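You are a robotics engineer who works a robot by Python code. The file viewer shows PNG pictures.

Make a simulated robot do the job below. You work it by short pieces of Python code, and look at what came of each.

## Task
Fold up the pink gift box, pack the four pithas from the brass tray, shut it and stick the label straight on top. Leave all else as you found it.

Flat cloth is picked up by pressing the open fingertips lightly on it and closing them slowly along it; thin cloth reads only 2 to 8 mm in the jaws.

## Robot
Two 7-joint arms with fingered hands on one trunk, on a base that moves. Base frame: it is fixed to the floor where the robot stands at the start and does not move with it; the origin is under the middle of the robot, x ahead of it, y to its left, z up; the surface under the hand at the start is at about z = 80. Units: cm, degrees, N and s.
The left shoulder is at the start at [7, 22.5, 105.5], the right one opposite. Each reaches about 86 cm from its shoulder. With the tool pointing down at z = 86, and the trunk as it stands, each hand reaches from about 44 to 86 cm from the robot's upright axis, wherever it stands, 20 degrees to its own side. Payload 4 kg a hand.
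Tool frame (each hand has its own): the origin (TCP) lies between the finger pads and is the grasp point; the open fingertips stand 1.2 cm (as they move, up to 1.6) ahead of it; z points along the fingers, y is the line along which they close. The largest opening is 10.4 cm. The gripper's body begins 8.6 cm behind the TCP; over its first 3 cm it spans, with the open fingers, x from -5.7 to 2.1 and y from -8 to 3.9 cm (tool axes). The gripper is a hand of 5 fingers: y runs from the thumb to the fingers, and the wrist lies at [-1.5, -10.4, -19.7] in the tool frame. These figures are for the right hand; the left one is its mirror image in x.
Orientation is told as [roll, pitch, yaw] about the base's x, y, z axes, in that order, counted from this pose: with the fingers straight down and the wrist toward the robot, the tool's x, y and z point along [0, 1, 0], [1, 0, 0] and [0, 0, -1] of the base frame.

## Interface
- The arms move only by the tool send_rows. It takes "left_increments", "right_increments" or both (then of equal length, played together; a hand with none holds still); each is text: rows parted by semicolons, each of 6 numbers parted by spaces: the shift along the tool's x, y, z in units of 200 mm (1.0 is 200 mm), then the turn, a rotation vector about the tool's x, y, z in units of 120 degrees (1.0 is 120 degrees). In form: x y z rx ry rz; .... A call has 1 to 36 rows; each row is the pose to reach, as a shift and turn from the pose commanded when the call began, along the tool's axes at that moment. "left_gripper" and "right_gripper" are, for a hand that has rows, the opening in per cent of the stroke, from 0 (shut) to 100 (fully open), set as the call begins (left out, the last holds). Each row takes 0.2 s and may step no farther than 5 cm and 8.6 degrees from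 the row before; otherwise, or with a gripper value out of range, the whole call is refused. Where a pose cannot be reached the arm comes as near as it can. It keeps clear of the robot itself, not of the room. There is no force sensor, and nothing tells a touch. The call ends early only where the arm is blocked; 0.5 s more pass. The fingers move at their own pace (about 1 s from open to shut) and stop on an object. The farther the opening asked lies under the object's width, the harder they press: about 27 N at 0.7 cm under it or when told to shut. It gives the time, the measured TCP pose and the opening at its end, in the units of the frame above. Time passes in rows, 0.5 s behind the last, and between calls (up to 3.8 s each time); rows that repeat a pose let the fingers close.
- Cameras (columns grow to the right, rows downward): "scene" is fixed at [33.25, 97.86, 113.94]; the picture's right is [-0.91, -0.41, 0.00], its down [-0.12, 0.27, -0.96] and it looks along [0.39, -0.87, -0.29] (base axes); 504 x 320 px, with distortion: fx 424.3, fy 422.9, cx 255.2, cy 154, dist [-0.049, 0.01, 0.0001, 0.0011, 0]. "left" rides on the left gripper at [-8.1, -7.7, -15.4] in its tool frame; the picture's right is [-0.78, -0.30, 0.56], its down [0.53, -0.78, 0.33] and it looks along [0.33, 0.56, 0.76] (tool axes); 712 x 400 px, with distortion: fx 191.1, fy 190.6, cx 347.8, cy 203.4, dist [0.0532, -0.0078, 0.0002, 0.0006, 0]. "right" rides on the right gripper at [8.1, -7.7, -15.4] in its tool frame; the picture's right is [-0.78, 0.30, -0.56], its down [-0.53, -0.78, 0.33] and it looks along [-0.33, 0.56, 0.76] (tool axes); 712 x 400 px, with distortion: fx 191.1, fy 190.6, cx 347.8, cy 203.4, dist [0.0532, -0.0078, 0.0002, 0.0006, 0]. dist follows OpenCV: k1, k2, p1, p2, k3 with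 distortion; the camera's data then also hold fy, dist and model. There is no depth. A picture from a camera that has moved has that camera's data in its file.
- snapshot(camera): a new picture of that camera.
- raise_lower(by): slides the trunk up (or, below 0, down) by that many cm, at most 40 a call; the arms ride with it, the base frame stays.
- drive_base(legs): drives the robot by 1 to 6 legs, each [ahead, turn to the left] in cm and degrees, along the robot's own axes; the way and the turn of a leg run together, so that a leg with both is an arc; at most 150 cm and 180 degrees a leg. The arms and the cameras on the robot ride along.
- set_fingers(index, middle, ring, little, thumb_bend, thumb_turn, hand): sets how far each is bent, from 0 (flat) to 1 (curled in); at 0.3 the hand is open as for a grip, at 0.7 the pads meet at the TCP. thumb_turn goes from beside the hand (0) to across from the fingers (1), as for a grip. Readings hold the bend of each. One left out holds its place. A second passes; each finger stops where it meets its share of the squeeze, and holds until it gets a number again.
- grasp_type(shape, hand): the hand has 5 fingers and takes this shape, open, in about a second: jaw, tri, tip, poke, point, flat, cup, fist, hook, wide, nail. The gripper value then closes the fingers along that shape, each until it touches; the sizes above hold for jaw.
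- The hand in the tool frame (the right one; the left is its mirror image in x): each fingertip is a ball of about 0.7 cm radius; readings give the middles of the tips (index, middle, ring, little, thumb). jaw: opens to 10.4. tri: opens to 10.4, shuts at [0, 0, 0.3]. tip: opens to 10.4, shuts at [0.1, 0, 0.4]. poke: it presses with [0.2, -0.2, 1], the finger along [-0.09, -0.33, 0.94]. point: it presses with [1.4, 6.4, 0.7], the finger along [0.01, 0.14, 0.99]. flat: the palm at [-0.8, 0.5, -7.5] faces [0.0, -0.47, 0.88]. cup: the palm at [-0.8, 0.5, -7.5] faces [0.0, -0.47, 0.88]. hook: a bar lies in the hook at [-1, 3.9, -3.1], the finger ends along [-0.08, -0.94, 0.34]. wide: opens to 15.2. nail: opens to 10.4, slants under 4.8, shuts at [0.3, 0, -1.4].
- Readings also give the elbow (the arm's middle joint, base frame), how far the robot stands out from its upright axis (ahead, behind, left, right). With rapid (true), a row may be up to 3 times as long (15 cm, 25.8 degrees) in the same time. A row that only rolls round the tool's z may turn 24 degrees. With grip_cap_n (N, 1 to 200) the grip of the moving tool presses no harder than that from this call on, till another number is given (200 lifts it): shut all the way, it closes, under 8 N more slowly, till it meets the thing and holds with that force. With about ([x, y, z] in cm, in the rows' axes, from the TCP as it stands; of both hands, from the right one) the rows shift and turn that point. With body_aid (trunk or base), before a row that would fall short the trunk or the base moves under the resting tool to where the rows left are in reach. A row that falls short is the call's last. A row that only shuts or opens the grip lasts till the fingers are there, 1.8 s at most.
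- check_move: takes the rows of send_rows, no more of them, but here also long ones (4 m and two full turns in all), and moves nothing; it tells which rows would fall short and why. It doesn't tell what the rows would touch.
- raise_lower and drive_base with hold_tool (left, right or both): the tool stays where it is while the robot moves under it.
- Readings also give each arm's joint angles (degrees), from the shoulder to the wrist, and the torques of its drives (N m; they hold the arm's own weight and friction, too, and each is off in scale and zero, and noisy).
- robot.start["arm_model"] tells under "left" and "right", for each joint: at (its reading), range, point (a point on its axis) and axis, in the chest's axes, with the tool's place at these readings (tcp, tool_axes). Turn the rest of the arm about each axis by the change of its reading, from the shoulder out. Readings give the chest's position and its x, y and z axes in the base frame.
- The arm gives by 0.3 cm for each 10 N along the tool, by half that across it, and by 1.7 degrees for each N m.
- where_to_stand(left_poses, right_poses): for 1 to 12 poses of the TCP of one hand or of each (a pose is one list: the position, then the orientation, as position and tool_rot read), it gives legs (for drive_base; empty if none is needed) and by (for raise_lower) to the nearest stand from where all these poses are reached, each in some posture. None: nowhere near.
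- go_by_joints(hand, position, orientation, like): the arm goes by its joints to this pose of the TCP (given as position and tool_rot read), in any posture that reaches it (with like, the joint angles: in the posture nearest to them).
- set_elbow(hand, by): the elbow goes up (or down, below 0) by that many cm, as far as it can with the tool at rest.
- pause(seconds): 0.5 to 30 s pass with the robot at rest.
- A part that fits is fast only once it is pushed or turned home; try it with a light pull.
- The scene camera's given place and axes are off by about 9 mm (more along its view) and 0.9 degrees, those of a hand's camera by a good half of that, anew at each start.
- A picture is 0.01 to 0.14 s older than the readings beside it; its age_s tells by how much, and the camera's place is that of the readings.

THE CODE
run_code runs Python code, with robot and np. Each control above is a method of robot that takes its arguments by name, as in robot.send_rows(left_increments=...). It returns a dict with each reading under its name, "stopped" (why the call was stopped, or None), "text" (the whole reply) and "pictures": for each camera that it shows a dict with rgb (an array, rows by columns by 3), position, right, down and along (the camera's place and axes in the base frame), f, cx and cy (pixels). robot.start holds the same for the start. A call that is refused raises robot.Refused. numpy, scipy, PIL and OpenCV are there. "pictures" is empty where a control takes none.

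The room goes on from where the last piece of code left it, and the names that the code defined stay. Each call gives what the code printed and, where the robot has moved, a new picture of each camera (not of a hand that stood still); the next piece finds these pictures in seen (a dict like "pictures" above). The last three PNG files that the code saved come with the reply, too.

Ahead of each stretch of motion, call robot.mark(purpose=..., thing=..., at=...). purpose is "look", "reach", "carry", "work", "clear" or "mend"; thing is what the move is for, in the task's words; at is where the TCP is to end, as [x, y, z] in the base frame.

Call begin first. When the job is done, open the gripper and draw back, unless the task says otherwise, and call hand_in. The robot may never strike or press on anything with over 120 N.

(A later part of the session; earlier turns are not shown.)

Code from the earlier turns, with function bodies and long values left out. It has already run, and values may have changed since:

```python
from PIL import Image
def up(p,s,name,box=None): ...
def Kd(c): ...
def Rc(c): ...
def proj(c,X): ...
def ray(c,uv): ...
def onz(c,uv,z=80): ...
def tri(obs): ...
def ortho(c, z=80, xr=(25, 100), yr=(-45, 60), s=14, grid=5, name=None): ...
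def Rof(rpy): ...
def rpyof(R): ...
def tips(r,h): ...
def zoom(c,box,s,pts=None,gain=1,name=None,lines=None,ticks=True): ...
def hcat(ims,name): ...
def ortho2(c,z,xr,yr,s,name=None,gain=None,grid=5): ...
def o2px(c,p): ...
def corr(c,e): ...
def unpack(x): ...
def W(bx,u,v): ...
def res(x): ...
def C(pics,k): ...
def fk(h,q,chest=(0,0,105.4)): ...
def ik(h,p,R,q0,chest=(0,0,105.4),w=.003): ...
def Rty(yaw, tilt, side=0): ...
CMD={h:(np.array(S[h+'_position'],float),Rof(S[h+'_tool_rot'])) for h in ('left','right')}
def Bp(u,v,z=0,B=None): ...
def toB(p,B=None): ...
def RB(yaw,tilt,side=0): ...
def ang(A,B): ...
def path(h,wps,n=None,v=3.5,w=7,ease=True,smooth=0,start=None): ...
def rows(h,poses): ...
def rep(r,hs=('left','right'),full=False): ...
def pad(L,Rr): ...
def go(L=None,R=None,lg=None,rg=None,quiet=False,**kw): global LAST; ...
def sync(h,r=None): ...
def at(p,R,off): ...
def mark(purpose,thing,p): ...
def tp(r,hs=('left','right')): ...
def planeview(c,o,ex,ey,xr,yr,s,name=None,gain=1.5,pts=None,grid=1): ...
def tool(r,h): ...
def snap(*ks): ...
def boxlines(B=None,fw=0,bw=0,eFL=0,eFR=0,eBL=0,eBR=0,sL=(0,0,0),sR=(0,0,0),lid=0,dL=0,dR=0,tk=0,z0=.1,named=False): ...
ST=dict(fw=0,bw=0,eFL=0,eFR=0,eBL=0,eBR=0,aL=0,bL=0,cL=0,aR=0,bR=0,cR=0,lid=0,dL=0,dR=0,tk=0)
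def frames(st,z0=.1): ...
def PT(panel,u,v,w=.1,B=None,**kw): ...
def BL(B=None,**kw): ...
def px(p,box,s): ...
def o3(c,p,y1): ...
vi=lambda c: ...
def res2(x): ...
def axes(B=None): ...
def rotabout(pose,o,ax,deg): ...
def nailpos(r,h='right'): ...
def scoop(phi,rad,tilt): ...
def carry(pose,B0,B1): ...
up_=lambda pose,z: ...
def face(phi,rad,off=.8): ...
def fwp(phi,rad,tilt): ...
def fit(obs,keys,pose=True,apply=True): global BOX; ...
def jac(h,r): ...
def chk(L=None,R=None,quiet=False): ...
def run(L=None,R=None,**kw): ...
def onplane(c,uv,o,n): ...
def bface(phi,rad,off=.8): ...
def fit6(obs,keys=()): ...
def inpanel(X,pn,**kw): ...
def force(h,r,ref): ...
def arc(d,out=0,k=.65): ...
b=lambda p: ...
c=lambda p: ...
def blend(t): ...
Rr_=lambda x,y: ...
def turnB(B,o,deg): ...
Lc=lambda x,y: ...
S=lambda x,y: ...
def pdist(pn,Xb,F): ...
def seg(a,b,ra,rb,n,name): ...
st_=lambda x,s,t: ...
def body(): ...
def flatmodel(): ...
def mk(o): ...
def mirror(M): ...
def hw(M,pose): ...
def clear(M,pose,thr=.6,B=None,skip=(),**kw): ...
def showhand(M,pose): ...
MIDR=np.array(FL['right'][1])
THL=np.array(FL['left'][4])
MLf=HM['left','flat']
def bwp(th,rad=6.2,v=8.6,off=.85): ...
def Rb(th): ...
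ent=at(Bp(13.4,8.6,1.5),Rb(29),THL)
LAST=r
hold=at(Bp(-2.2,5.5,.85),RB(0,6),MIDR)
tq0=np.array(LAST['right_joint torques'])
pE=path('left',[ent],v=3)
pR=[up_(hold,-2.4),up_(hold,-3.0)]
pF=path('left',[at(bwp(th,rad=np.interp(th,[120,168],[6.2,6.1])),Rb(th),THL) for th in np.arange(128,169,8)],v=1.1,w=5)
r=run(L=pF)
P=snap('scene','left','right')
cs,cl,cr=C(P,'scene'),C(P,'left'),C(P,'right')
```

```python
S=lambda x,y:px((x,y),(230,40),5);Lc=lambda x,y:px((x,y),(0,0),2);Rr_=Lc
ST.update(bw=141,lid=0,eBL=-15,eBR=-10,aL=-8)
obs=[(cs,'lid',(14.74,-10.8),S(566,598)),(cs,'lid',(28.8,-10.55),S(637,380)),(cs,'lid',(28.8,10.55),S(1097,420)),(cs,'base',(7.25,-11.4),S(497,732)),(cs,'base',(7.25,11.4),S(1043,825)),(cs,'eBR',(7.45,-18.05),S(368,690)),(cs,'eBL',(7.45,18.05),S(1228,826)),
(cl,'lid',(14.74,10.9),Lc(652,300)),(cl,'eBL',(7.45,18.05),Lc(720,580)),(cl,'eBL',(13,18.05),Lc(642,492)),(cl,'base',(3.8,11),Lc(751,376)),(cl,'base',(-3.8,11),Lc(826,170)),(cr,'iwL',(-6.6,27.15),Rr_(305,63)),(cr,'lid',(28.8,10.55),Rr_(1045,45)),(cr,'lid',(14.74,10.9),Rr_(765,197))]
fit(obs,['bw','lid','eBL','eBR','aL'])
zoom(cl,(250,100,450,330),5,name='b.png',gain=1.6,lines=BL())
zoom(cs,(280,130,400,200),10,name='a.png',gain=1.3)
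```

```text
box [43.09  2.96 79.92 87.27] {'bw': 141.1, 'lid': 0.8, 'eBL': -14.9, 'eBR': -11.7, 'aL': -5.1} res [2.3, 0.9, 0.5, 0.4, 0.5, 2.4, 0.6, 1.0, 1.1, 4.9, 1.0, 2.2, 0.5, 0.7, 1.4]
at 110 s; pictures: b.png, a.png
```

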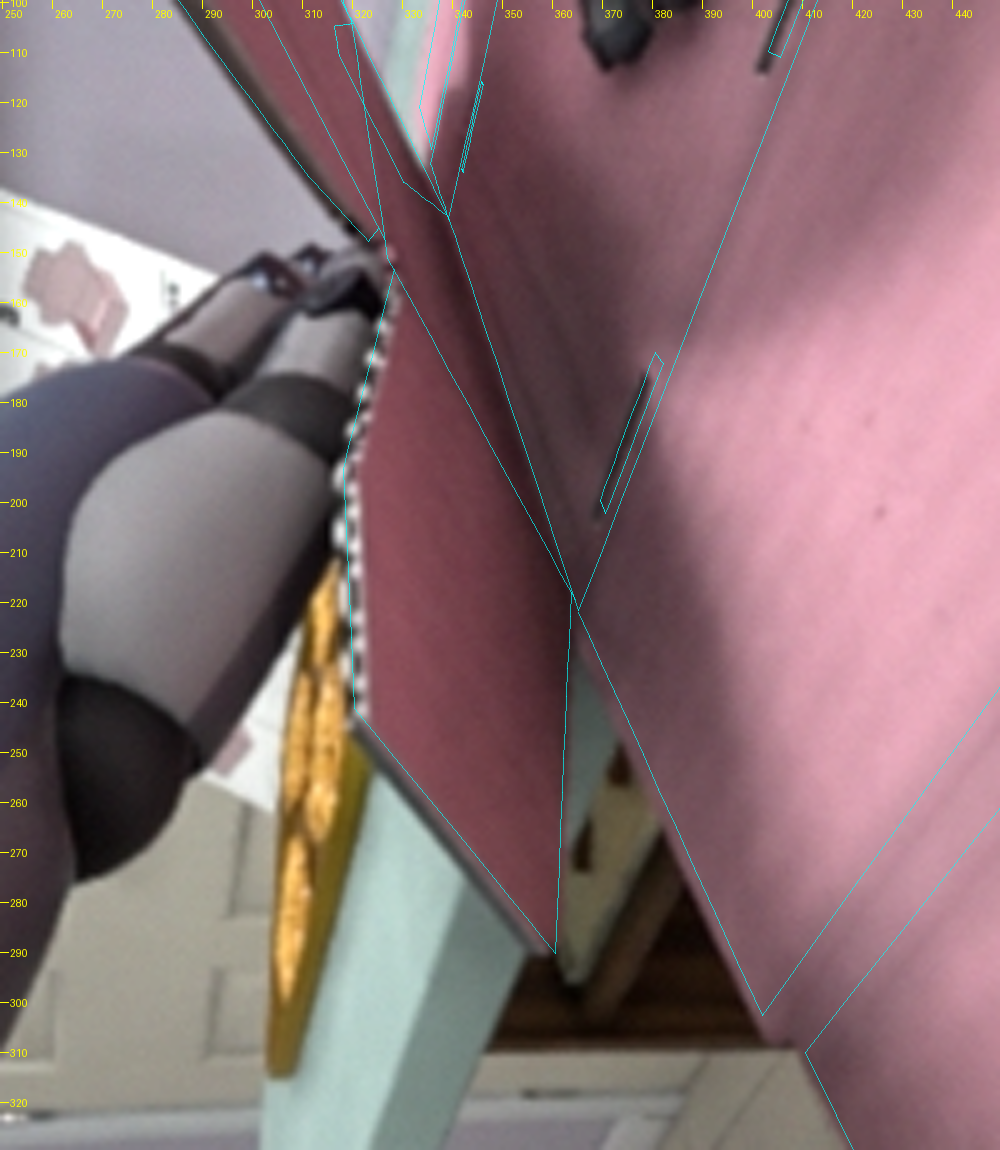

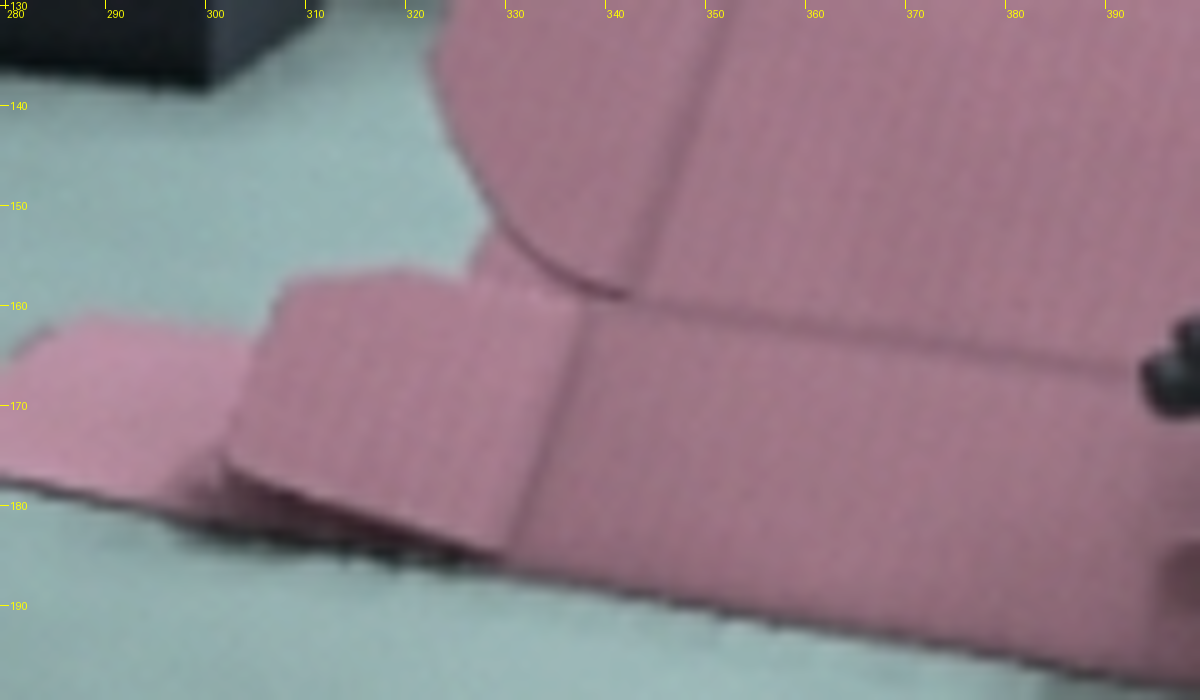

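```python
pF=path('left',[at(bwp(th,rad=6.0),Rb(th),THL) for th in np.arange(160,59,-10)],v=1.7,w=7)
mark('clear','pink gift box back wall',pF[-1][0])
r=run(L=pF)
P=snap('scene','left','right');cs,cl,cr=C(P,'scene'),C(P,'left'),C(P,'right')
ST.update(bw=78,lid=0,eBL=15,eBR=0,aL=0)
zoom(cs,(230,40,504,240),5,name='a.png',gain=1.3,lines=BL())
zoom(cl,(0,0,712,400),2,name='b.png',gain=1.3,lines=BL())
zoom(cr,(0,0,712,400),2,name='c.png',gain=1.3,lines=BL())
```

```text
t 111.7 chest [-16.16, -0.06, 115.45]
left pos [32.95 19.68 79.07] err [-0.51 -0.05  0.45] rot err [0.15 0.06 0.16] open 9.57 flat elbow [1.22, 49.5, 99.62]
   q [30.2, 59.0, -73.0, 123.4, -23.2, -54.8, 80.3] tq [7.74, 6.03, 5.69, 4.55, -0.85, 0.06, 0.25]
   bend [0.0, 0.0, 0.0, 0.0, 0.7, 0.0] tips [[-1.27, 9.62, -2.42], [1.1, 10.77, -2.07], [3.25, 9.89, -2.37], [5.41, 7.62, -3.63], [-4.14, 5.66, -4.65]]
   tips in box [[12.95, 4.03, 5.62], [15.06, 2.51, 6.18], [17.32, 3.08, 6.31], [19.84, 5.32, 6.63], [10.83, 8.96, 5.31]]
at 112 s; pictures: scene, right, left, a.png, b.png, c.png
```

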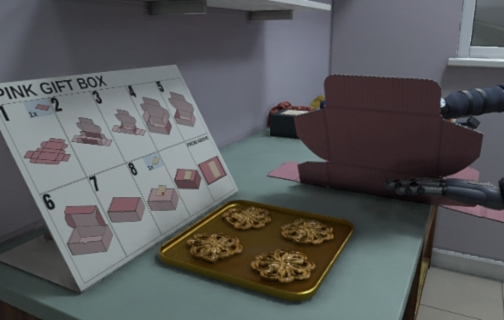

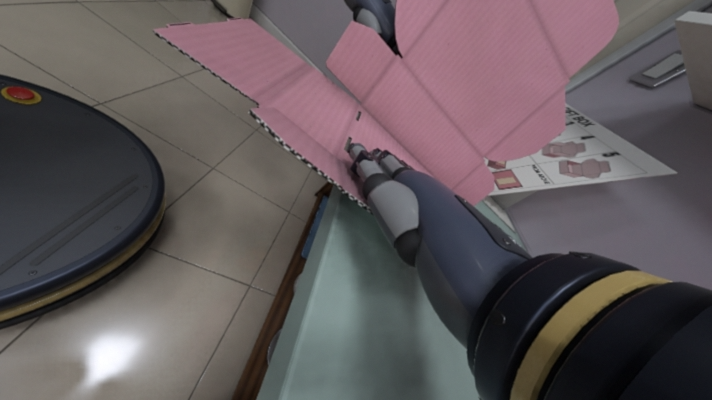

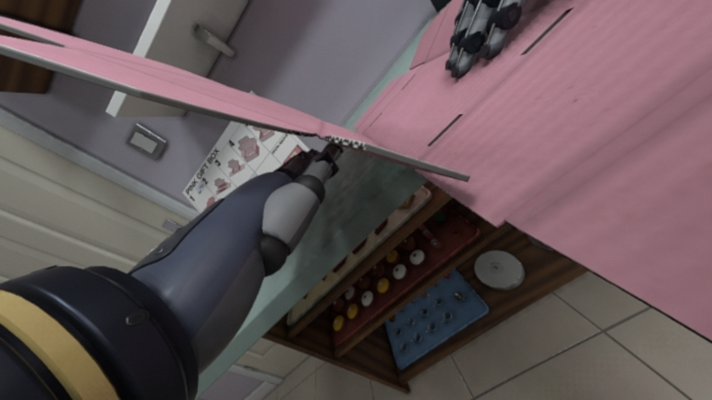

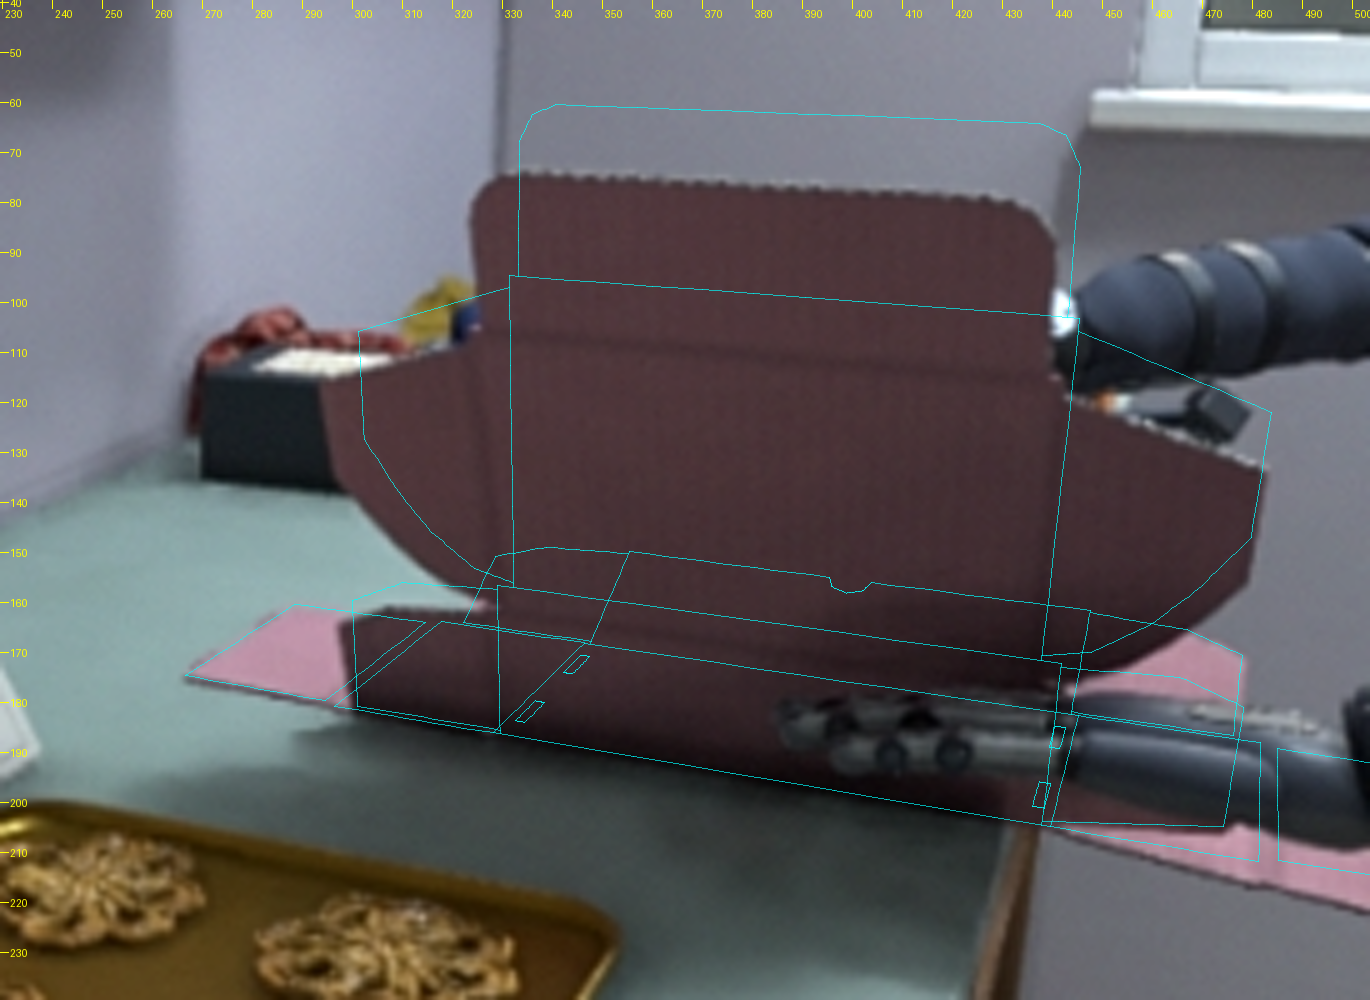

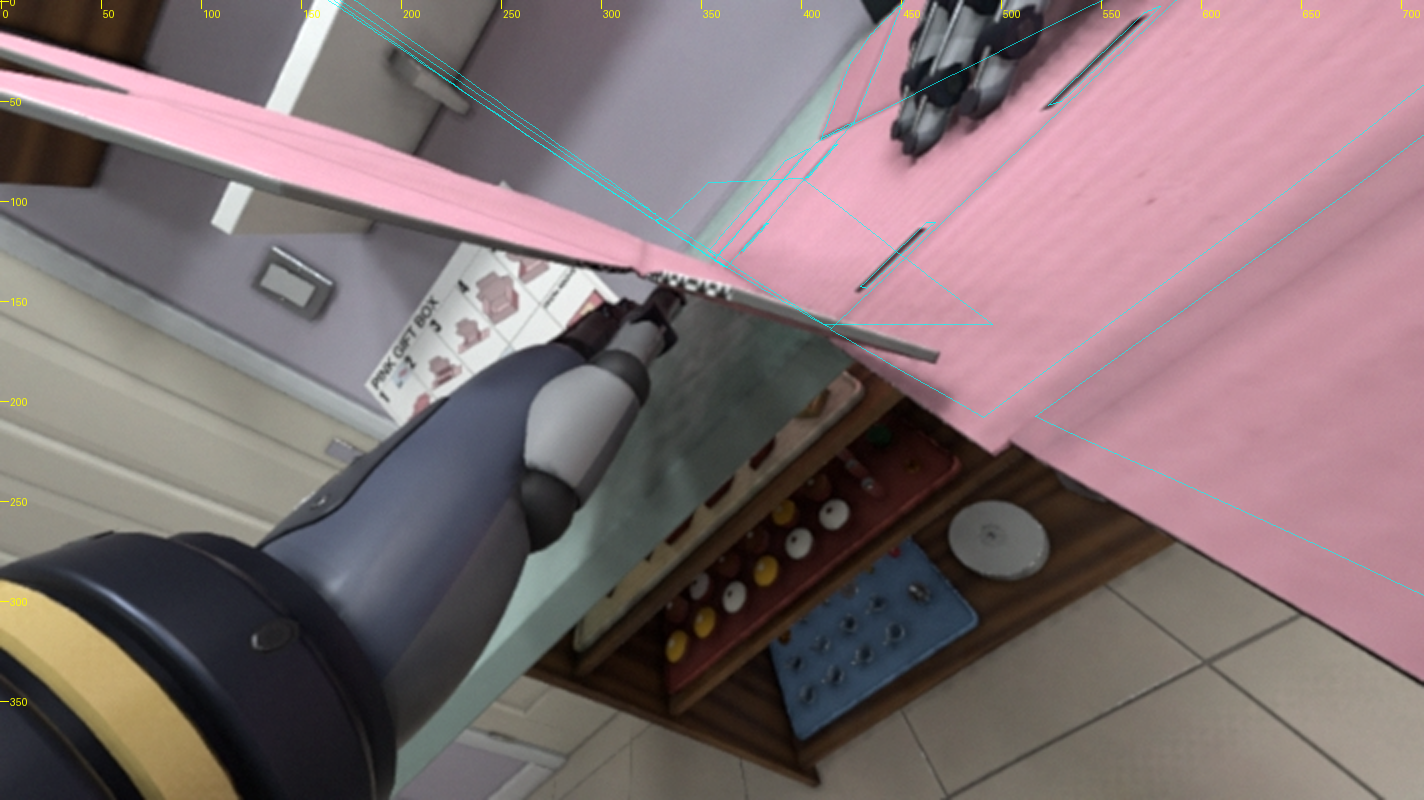

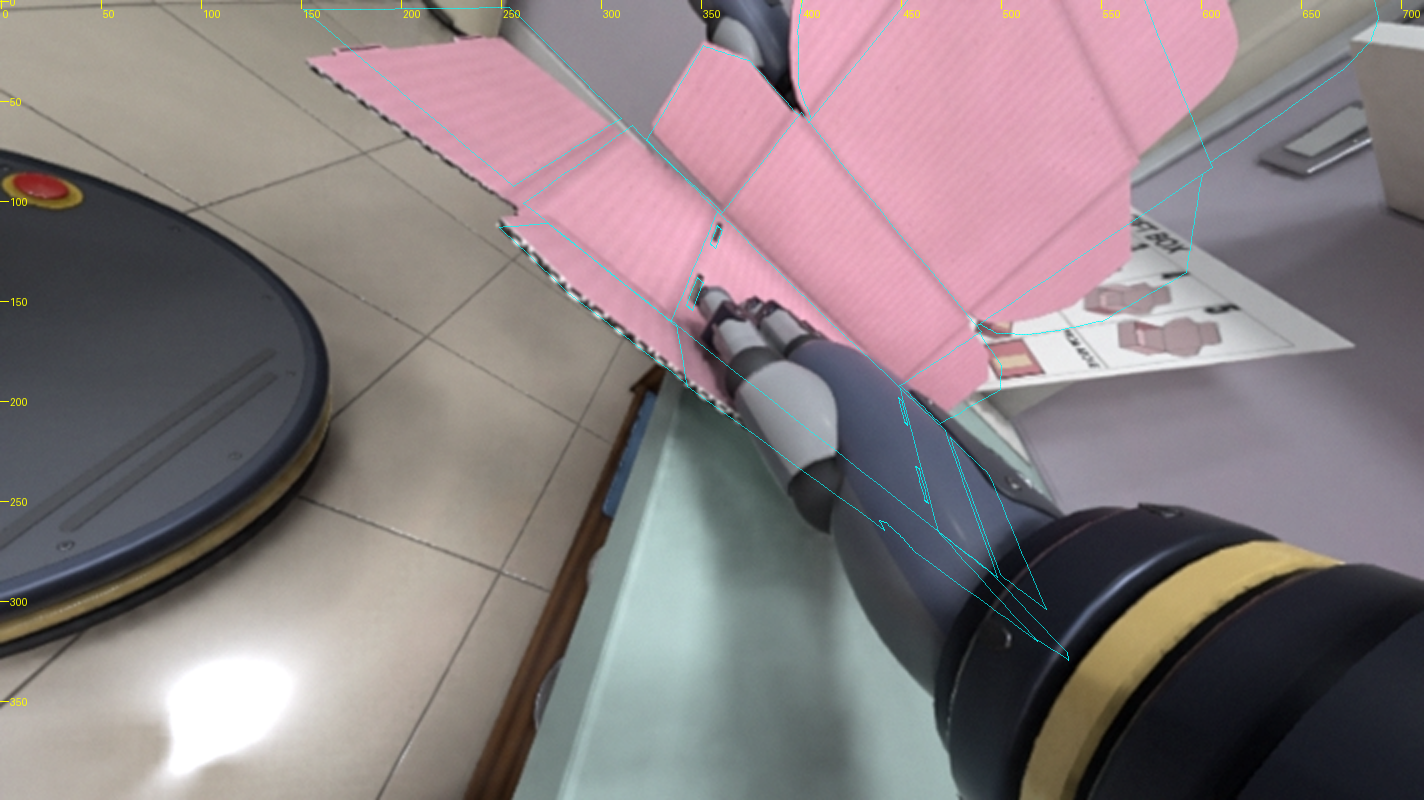

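```python
ST.update(bw=63,lid=-3,eBL=12,eBR=0,aL=-6)
obs=[(cs,'lid',(14.74,-10.8),S(487,607)),(cs,'lid',(28.8,-10.55),S(474,332)),(cs,'lid',(28.8,10.55),S(1058,382)),(cs,'base',(7.25,-11.4),S(497,732)),(cs,'base',(7.25,11.4),S(1043,825)),
(cl,'lid',(14.74,10.9),Lc(645,275)),(cl,'eBL',(7.45,18.05),Lc(937,357)),(cl,'base',(3.8,11),Lc(892,260)),(cl,'base',(-3.8,11),Lc(1096,61)),(cl,'owL',(7.25,19.17),Lc(997,452)),(cr,'iwL',(-6.6,27.15),Rr_(308,63)),(cr,'lid',(28.8,-10.55),Rr_(1138,159)),(cr,'lid',(14.74,10.9),Rr_(802,115)),(cr,'lid',(14.74,-10.9),Rr_(973,322)),(cr,'eBL',(7.45,18.05),Rr_(652,130))]
fit(obs,['bw','lid','eBL','aL'])
sync_pose=(np.array(LAST['left_position']),Rof(LAST['left_tool_rot']))
print(clear(MLf,sync_pose,1.5))
zoom(cl,(250,100,450,220),7,name='b.png',gain=1.8)
```

```text
box [42.95  3.07 79.92 86.7 ] {'bw': 64.5, 'lid': 1.6, 'eBL': 9.7, 'aL': -6.7} res [1.9, 0.9, 1.1, 0.6, 0.9, 2.9, 9.7, 1.1, 3.1, 2.2, 1.8, 4.6, 3.0, 3.7, 2.1]
{'th2-bw-': 0.5, 'th-bw-': 0.1, 'th2-lid-': 1.1, 'th-lid-': 0.6, 'th2-eBL-': 0.4, 'th-eBL-': 0.3, 'th2-dL-': 0.9, 'th-dL-': 0.8}
at 112 s; pictures: b.png
```

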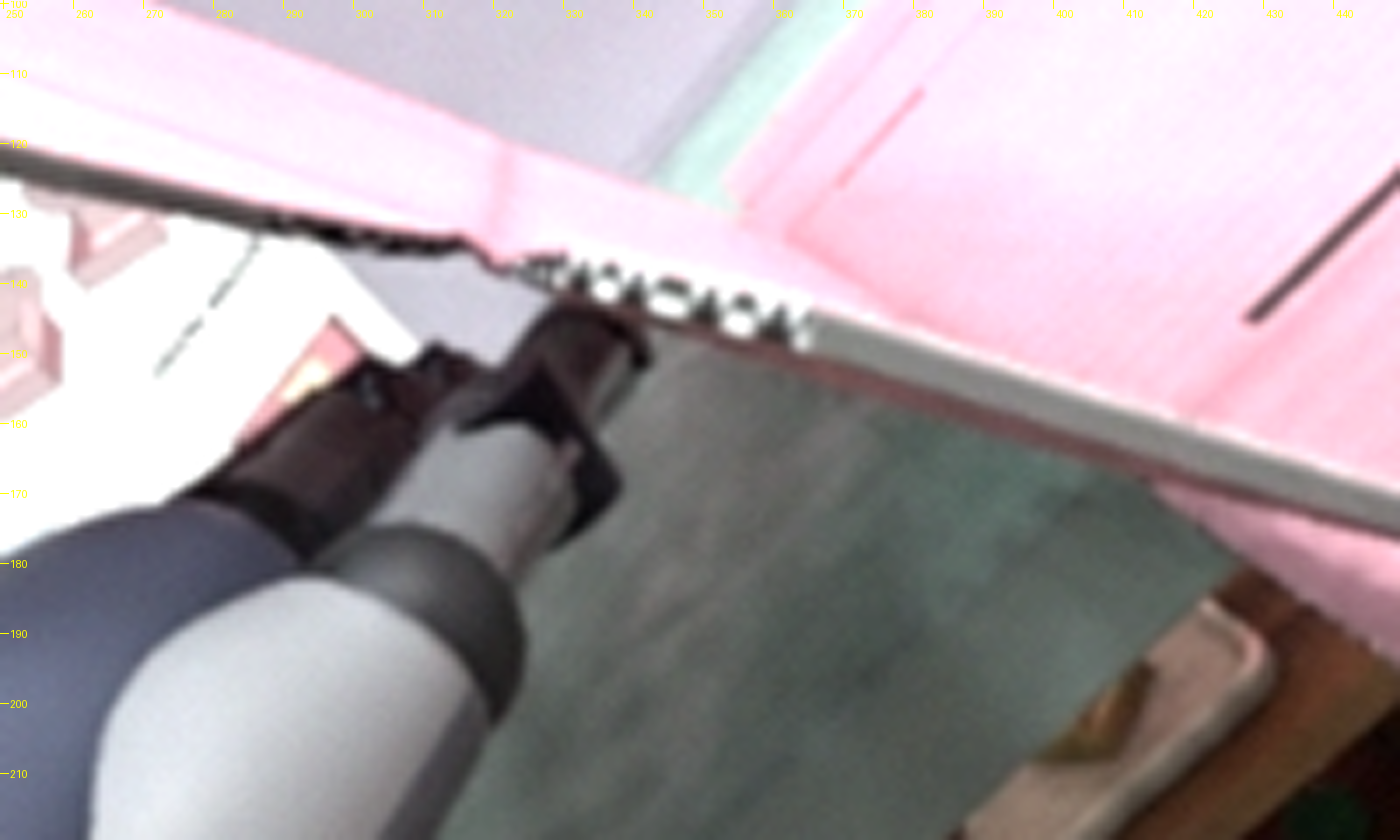

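```python
BOX=np.array([43.09,2.97,79.92,87.3])
off_=np.array(LAST['left_position'])-CMD['left'][0];print(off_)
CMD['left']=(CMD['left'][0]+off_*[.8,0,.8],CMD['left'][1])
pF=path('left',[at(bwp(th,rad=5.9),Rb(th),THL) for th in np.arange(70,141,10)],v=1.5,w=6)
mark('work','pink gift box back wall (set the crease)',pF[-1][0])
r=run(L=pF);P0=snap('scene','left','right')
r=robot.pause(seconds=8);LAST=r;rep(r,['left']);P=snap('scene','left','right')
cs,cl,cr=C(P,'scene'),C(P,'left'),C(P,'right')
hcat([zoom(C(P0,'scene'),(300,60,504,220),4,gain=1.3),zoom(cs,(300,60,504,220),4,gain=1.3)],'a.png')
for k in ('scene','left','right'):
    d=np.abs(P0[k]['rgb'].astype(float)-P[k]['rgb']).mean(2);Image.fromarray(np.clip(d*6,0,255).astype(np.uint8)).save(k+'_d.png')
hcat([Image.open(k+'_d.png').convert('RGB') for k in ('scene','right')],'b.png')
```

```text
[-0.51 -0.05  0.45]
t 113.6 chest [-16.19, -0.01, 115.45]
left pos [32.53 14.33 81.37] err [0.12 0.28 0.01] rot err [-0.28 -0.3   0.37] open 9.57 flat elbow [9.01, 41.21, 95.17]
   q [40.1, 38.0, -79.4, 123.7, -15.5, -90.3, 50.2] tq [9.95, -0.97, 3.92, 5.13, -0.62, 0.83, 0.11]
   bend [0.0, 0.0, 0.0, 0.0, 0.7, 0.0] tips [[-1.27, 9.62, -2.42], [1.1, 10.77, -2.07], [3.25, 9.89, -2.37], [5.41, 7.62, -3.63], [-3.68, 5.79, -4.68]]
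   tips in box [[5.69, 3.49, 5.4], [7.47, 2.0, 6.7], [9.42, 2.64, 7.83], [11.38, 4.93, 9.35], [3.86, 8.17, 4.87]]
t 121.6 chest [-16.17, -0.05, 115.45]
left pos [32.51 14.21 81.14] err [ 0.1   0.16 -0.22] rot err [-0.15 -0.24  0.1 ] open 9.57 flat elbow [8.76, 40.94, 94.72]
   q [40.1, 37.9, -79.6, 123.5, -15.5, -90.2, 50.1] tq [10.23, 0.5, 5.05, 4.8, -0.9, 0.29, 0.22]
   bend [0.0, 0.0, 0.0, 0.0, 0.72, 0.0] tips [[-1.27, 9.62, -2.42], [1.1, 10.77, -2.07], [3.25, 9.89, -2.37], [5.41, 7.62, -3.63], [-3.2, 5.89, -4.67]]
   tips in box [[5.52, 3.52, 5.15], [7.29, 2.02, 6.45], [9.24, 2.66, 7.58], [11.22, 4.93, 9.11], [4.1, 8.06, 4.9]]
at 122 s; pictures: scene, left, left_d.png, right_d.png, b.png
```

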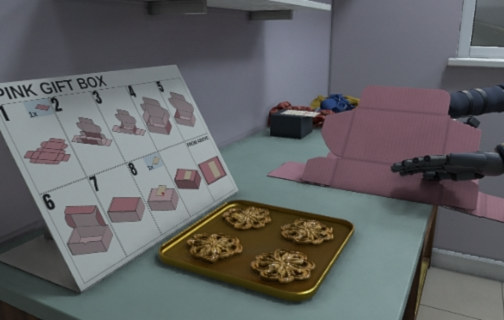

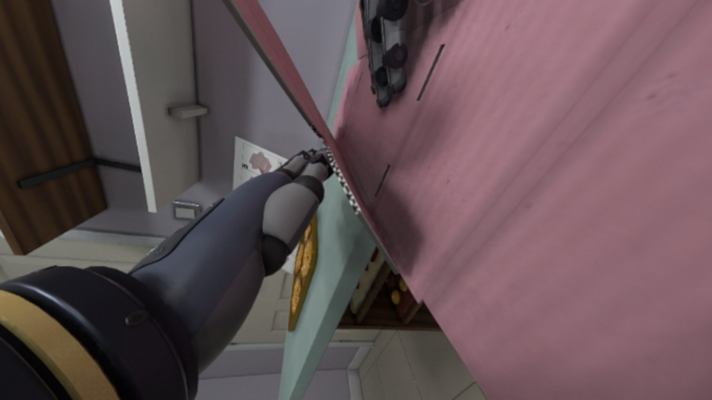

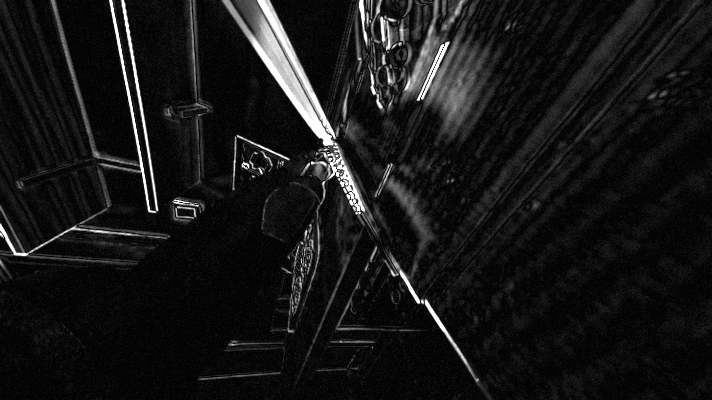

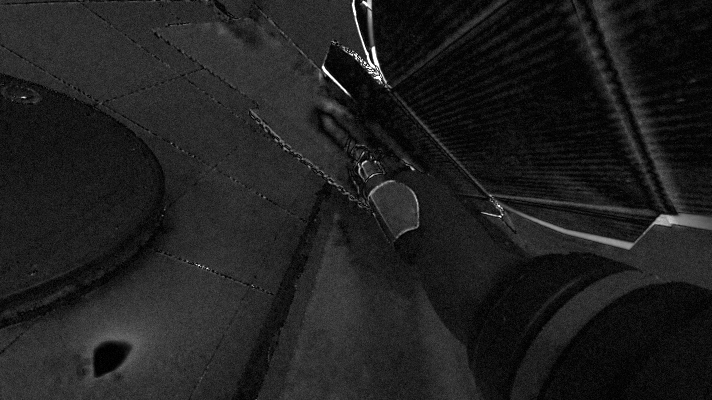

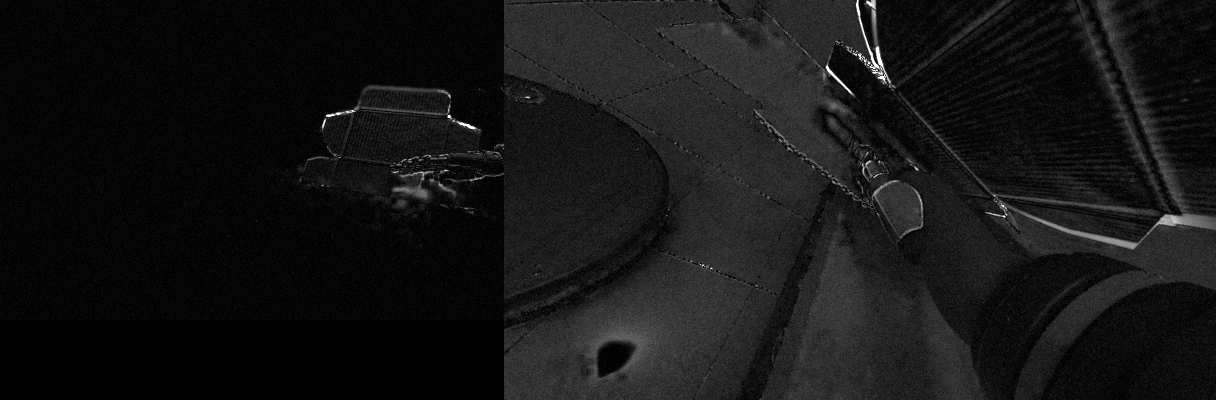

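```python
pF=path('left',[at(bwp(th,rad=5.9),Rb(th),THL) for th in np.arange(130,44,-10)],v=1.7,w=7)
mark('clear','pink gift box back wall',pF[-1][0])
r=run(L=pF)
P=snap('scene','left','right');cs,cl,cr=C(P,'scene'),C(P,'left'),C(P,'right')
ST.update(bw=64,lid=0,eBL=10,eBR=0,aL=-6)
zoom(cs,(230,40,504,240),5,name='a.png',gain=1.3,lines=BL())
zoom(cl,(0,0,712,400),2,name='b.png',gain=1.3,lines=BL())
```

```text
t 124.3 chest [-15.89, -0.09, 115.53]
left pos [33.8  20.31 77.45] err [ 0.4   0.17 -0.14] rot err [-0.1  -0.04  0.17] open 9.57 flat elbow [0.62, 49.56, 99.18]
   q [28.0, 58.4, -71.7, 119.6, -26.3, -51.3, 85.2] tq [8.73, 5.69, 5.75, 4.93, -0.75, 0.04, 0.2]
   bend [0.0, 0.0, 0.0, 0.0, 0.32, 0.0] tips [[-1.27, 9.62, -2.42], [1.1, 10.77, -2.07], [3.25, 9.89, -2.37], [5.41, 7.62, -3.63], [-4.1, 5.71, -4.69]]
   tips in box [[14.04, 3.18, 4.17], [16.2, 1.7, 4.64], [18.46, 2.31, 4.66], [20.95, 4.58, 4.85], [11.86, 8.05, 4.01]]
at 124 s; pictures: scene, right, left, a.png, b.png
```

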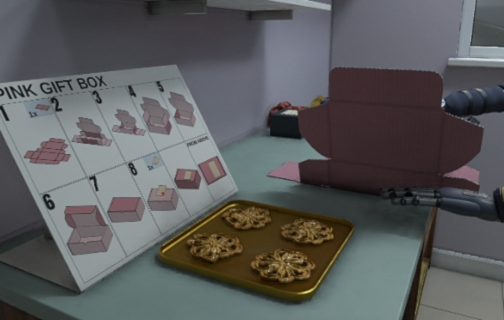

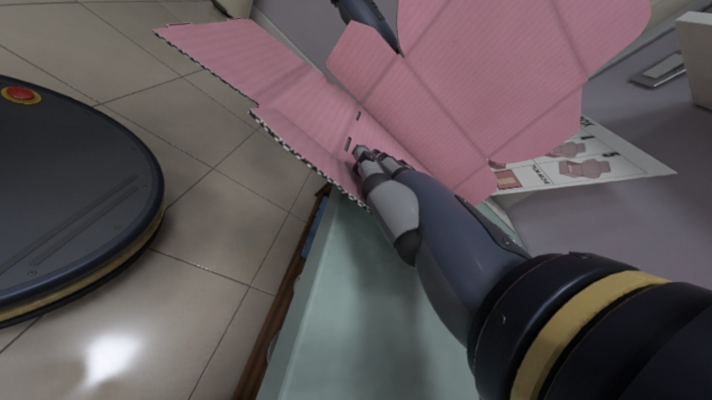

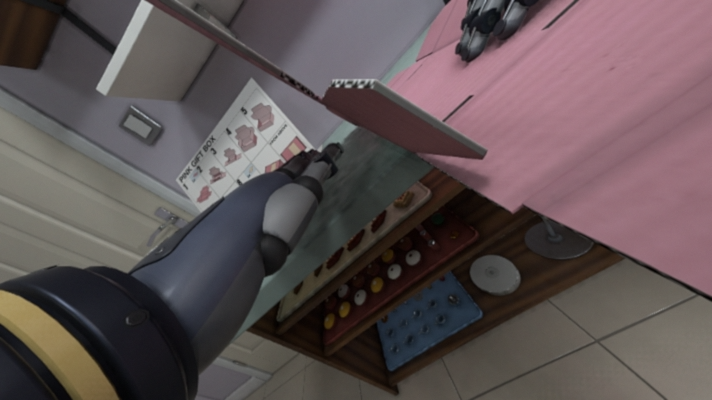

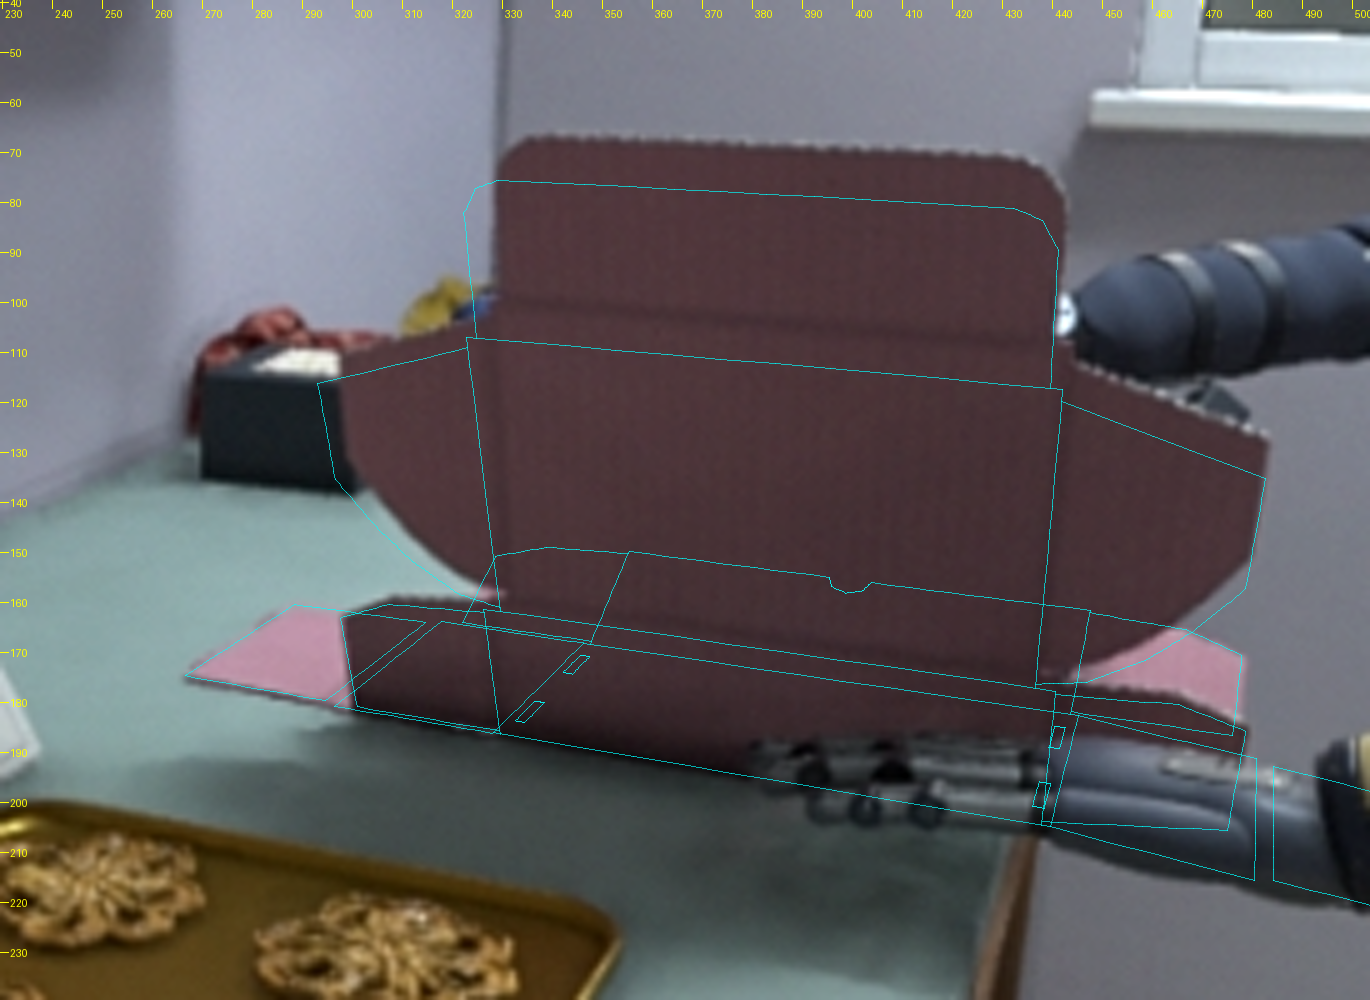

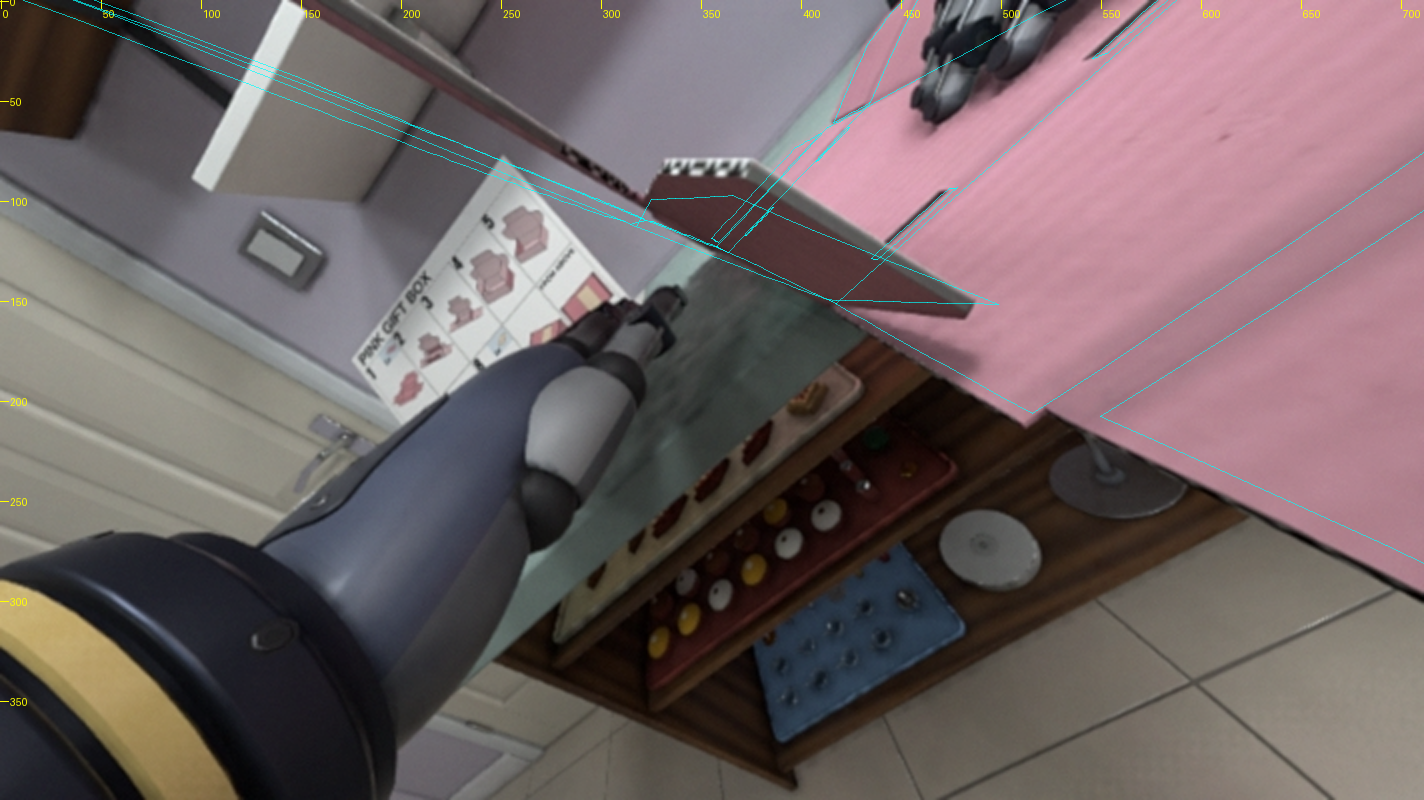

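```python
CMD['left']=(CMD['left'][0]-off_*[.8,0,.8],CMD['left'][1])
ST.update(bw=71)
obs=[(cs,'lid',(14.74,-10.8),S(503,593)),(cs,'lid',(28.8,-10.55),S(492,297)),(cs,'lid',(28.8,10.55),S(1070,345)),(cs,'base',(7.25,-11.4),S(497,732)),(cs,'dL',(26.5,17.1),S(1270,433)),
(cl,'lid',(14.74,10.9),Lc(647,200)),(cl,'eBL',(7.45,18.05),Lc(970,310)),(cl,'base',(3.8,11),Lc(910,222)),(cl,'owL',(7.25,19.17),Lc(1028,427)),(cr,'iwL',(-6.6,27.15),(154,31.5)),(cr,'lid',(28.8,-10.55),(585.5,84)),(cr,'lid',(14.74,10.9),(402,57)),(cr,'lid',(14.74,-10.9),(489,163.5))]
fit(obs[:4]+obs[5:],['bw','lid','eBL','aL'],pose=False)
zoom(cr,(300,0,712,230),3,name='c.png',gain=1.3,lines=BL())
```

```text
box [43.09  2.97 79.92 87.3 ] {'bw': 70.4, 'lid': 1.7, 'eBL': 9.2, 'aL': -6.1} res [1.3, 0.8, 0.6, 0.4, 4.1, 15.1, 2.4, 7.5, 0.7, 1.4, 2.6, 4.0]
at 124 s; pictures: c.png
```

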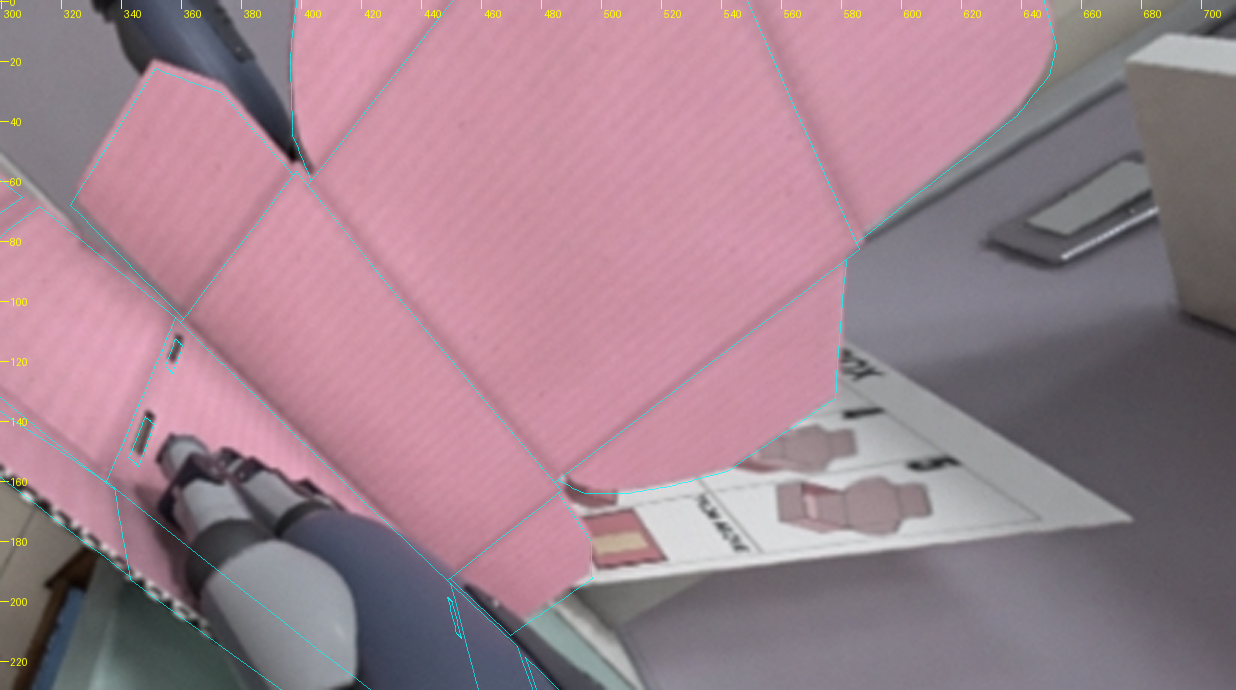

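```python
pF=path('left',[at(bwp(th,rad=6.0),Rb(th),THL) for th in np.arange(60,156,9.5)],v=1.6,w=6)
mark('work','pink gift box back wall (set the crease)',pF[-1][0])
r=run(L=pF);P0=snap('scene','left','right')
r=robot.pause(seconds=20);LAST=r;rep(r,['left']);P1=snap('scene','left','right')
pF=path('left',[at(bwp(th,rad=5.9),Rb(th),THL) for th in (140,130,120,110,100)],v=1.7,w=7,ease=False)
pF+=path('left',[at(bwp(th,rad=5.9),Rb(th),THL) for th in (90,80,70,60)],v=.7,w=7,start=pF[-1])
mark('clear','pink gift box back wall',pF[-1][0])
r=run(L=pF)
P=snap('scene','left','right');cs,cl,cr=C(P,'scene'),C(P,'left'),C(P,'right')
hcat([zoom(C(P0,'scene'),(300,60,504,220),4,gain=1.3,lines=BL(bw=138,lid=0)),zoom(C(P1,'scene'),(300,60,504,220),4,gain=1.3,lines=BL(bw=138,lid=0))],'b.png')
zoom(cs,(230,40,504,240),5,name='a.png',gain=1.3,lines=BL())
zoom(cr,(300,0,712,230),3,name='c.png',gain=1.3,lines=BL())
```

```text
t 126.6 chest [-16.21, 0.1, 115.57]
left pos [31.88 13.51 81.53] err [-0.14  0.4   0.56] rot err [-1.15 -0.82  0.1 ] open 9.57 flat elbow [10.1, 39.26, 94.19]
   q [40.9, 33.4, -81.2, 122.0, -16.7, -97.4, 47.3] tq [8.06, -2.31, 2.86, 4.55, 0.07, 1.7, 0.02]
   bend [0.0, 0.0, 0.0, 0.0, 0.71, 0.0] tips [[-1.27, 9.62, -2.42], [1.1, 10.77, -2.07], [3.25, 9.89, -2.37], [5.41, 7.62, -3.63], [-2.97, 5.98, -4.69]]
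   tips in box [[4.81, 3.87, 5.06], [6.54, 2.43, 6.48], [8.37, 3.12, 7.76], [10.13, 5.46, 9.46], [3.38, 8.25, 4.91]]
t 146.6 chest [-16.15, -0.0, 115.55]
left pos [31.8  13.16 81.42] err [-0.22  0.05  0.45] rot err [-0.75 -0.33  0.35] open 9.57 flat elbow [10.21, 38.59, 94.02]
   q [41.1, 32.8, -81.1, 121.6, -16.2, -98.0, 46.7] tq [9.4, -0.62, 2.97, 4.2, -0.2, 0.36, 0.01]
   bend [0.0, 0.0, 0.0, 0.0, 0.74, 0.0] tips [[-1.27, 9.62, -2.42], [1.1, 10.77, -2.07], [3.25, 9.89, -2.37], [5.41, 7.62, -3.63], [-3.32, 5.81, -4.72]]
   tips in box [[4.47, 3.88, 4.85], [6.2, 2.43, 6.26], [8.01, 3.12, 7.57], [9.75, 5.45, 9.29], [2.78, 8.47, 4.5]]
t 149.3 chest [-15.97, 0.0, 115.42]
left pos [33.49 19.82 78.51] err [ 0.04  0.14 -0.02] rot err [ 0.12 -0.03 -0.07] open 9.57 flat elbow [0.99, 49.8, 99.66]
   q [30.0, 58.5, -72.8, 122.4, -23.5, -54.0, 80.3] tq [8.81, 5.58, 5.42, 5.0, -0.81, -0.03, 0.21]
   bend [0.0, 0.0, 0.0, 0.0, 0.33, 0.0] tips [[-1.27, 9.62, -2.42], [1.1, 10.77, -2.07], [3.25, 9.89, -2.37], [5.41, 7.62, -3.63], [-4.25, 5.6, -4.65]]
   tips in box [[13.09, 3.52, 5.07], [15.19, 1.99, 5.63], [17.46, 2.55, 5.77], [19.98, 4.78, 6.08], [10.89, 8.52, 4.71]]
at 149 s; pictures: scene, right, left, b.png, a.png, c.png
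```

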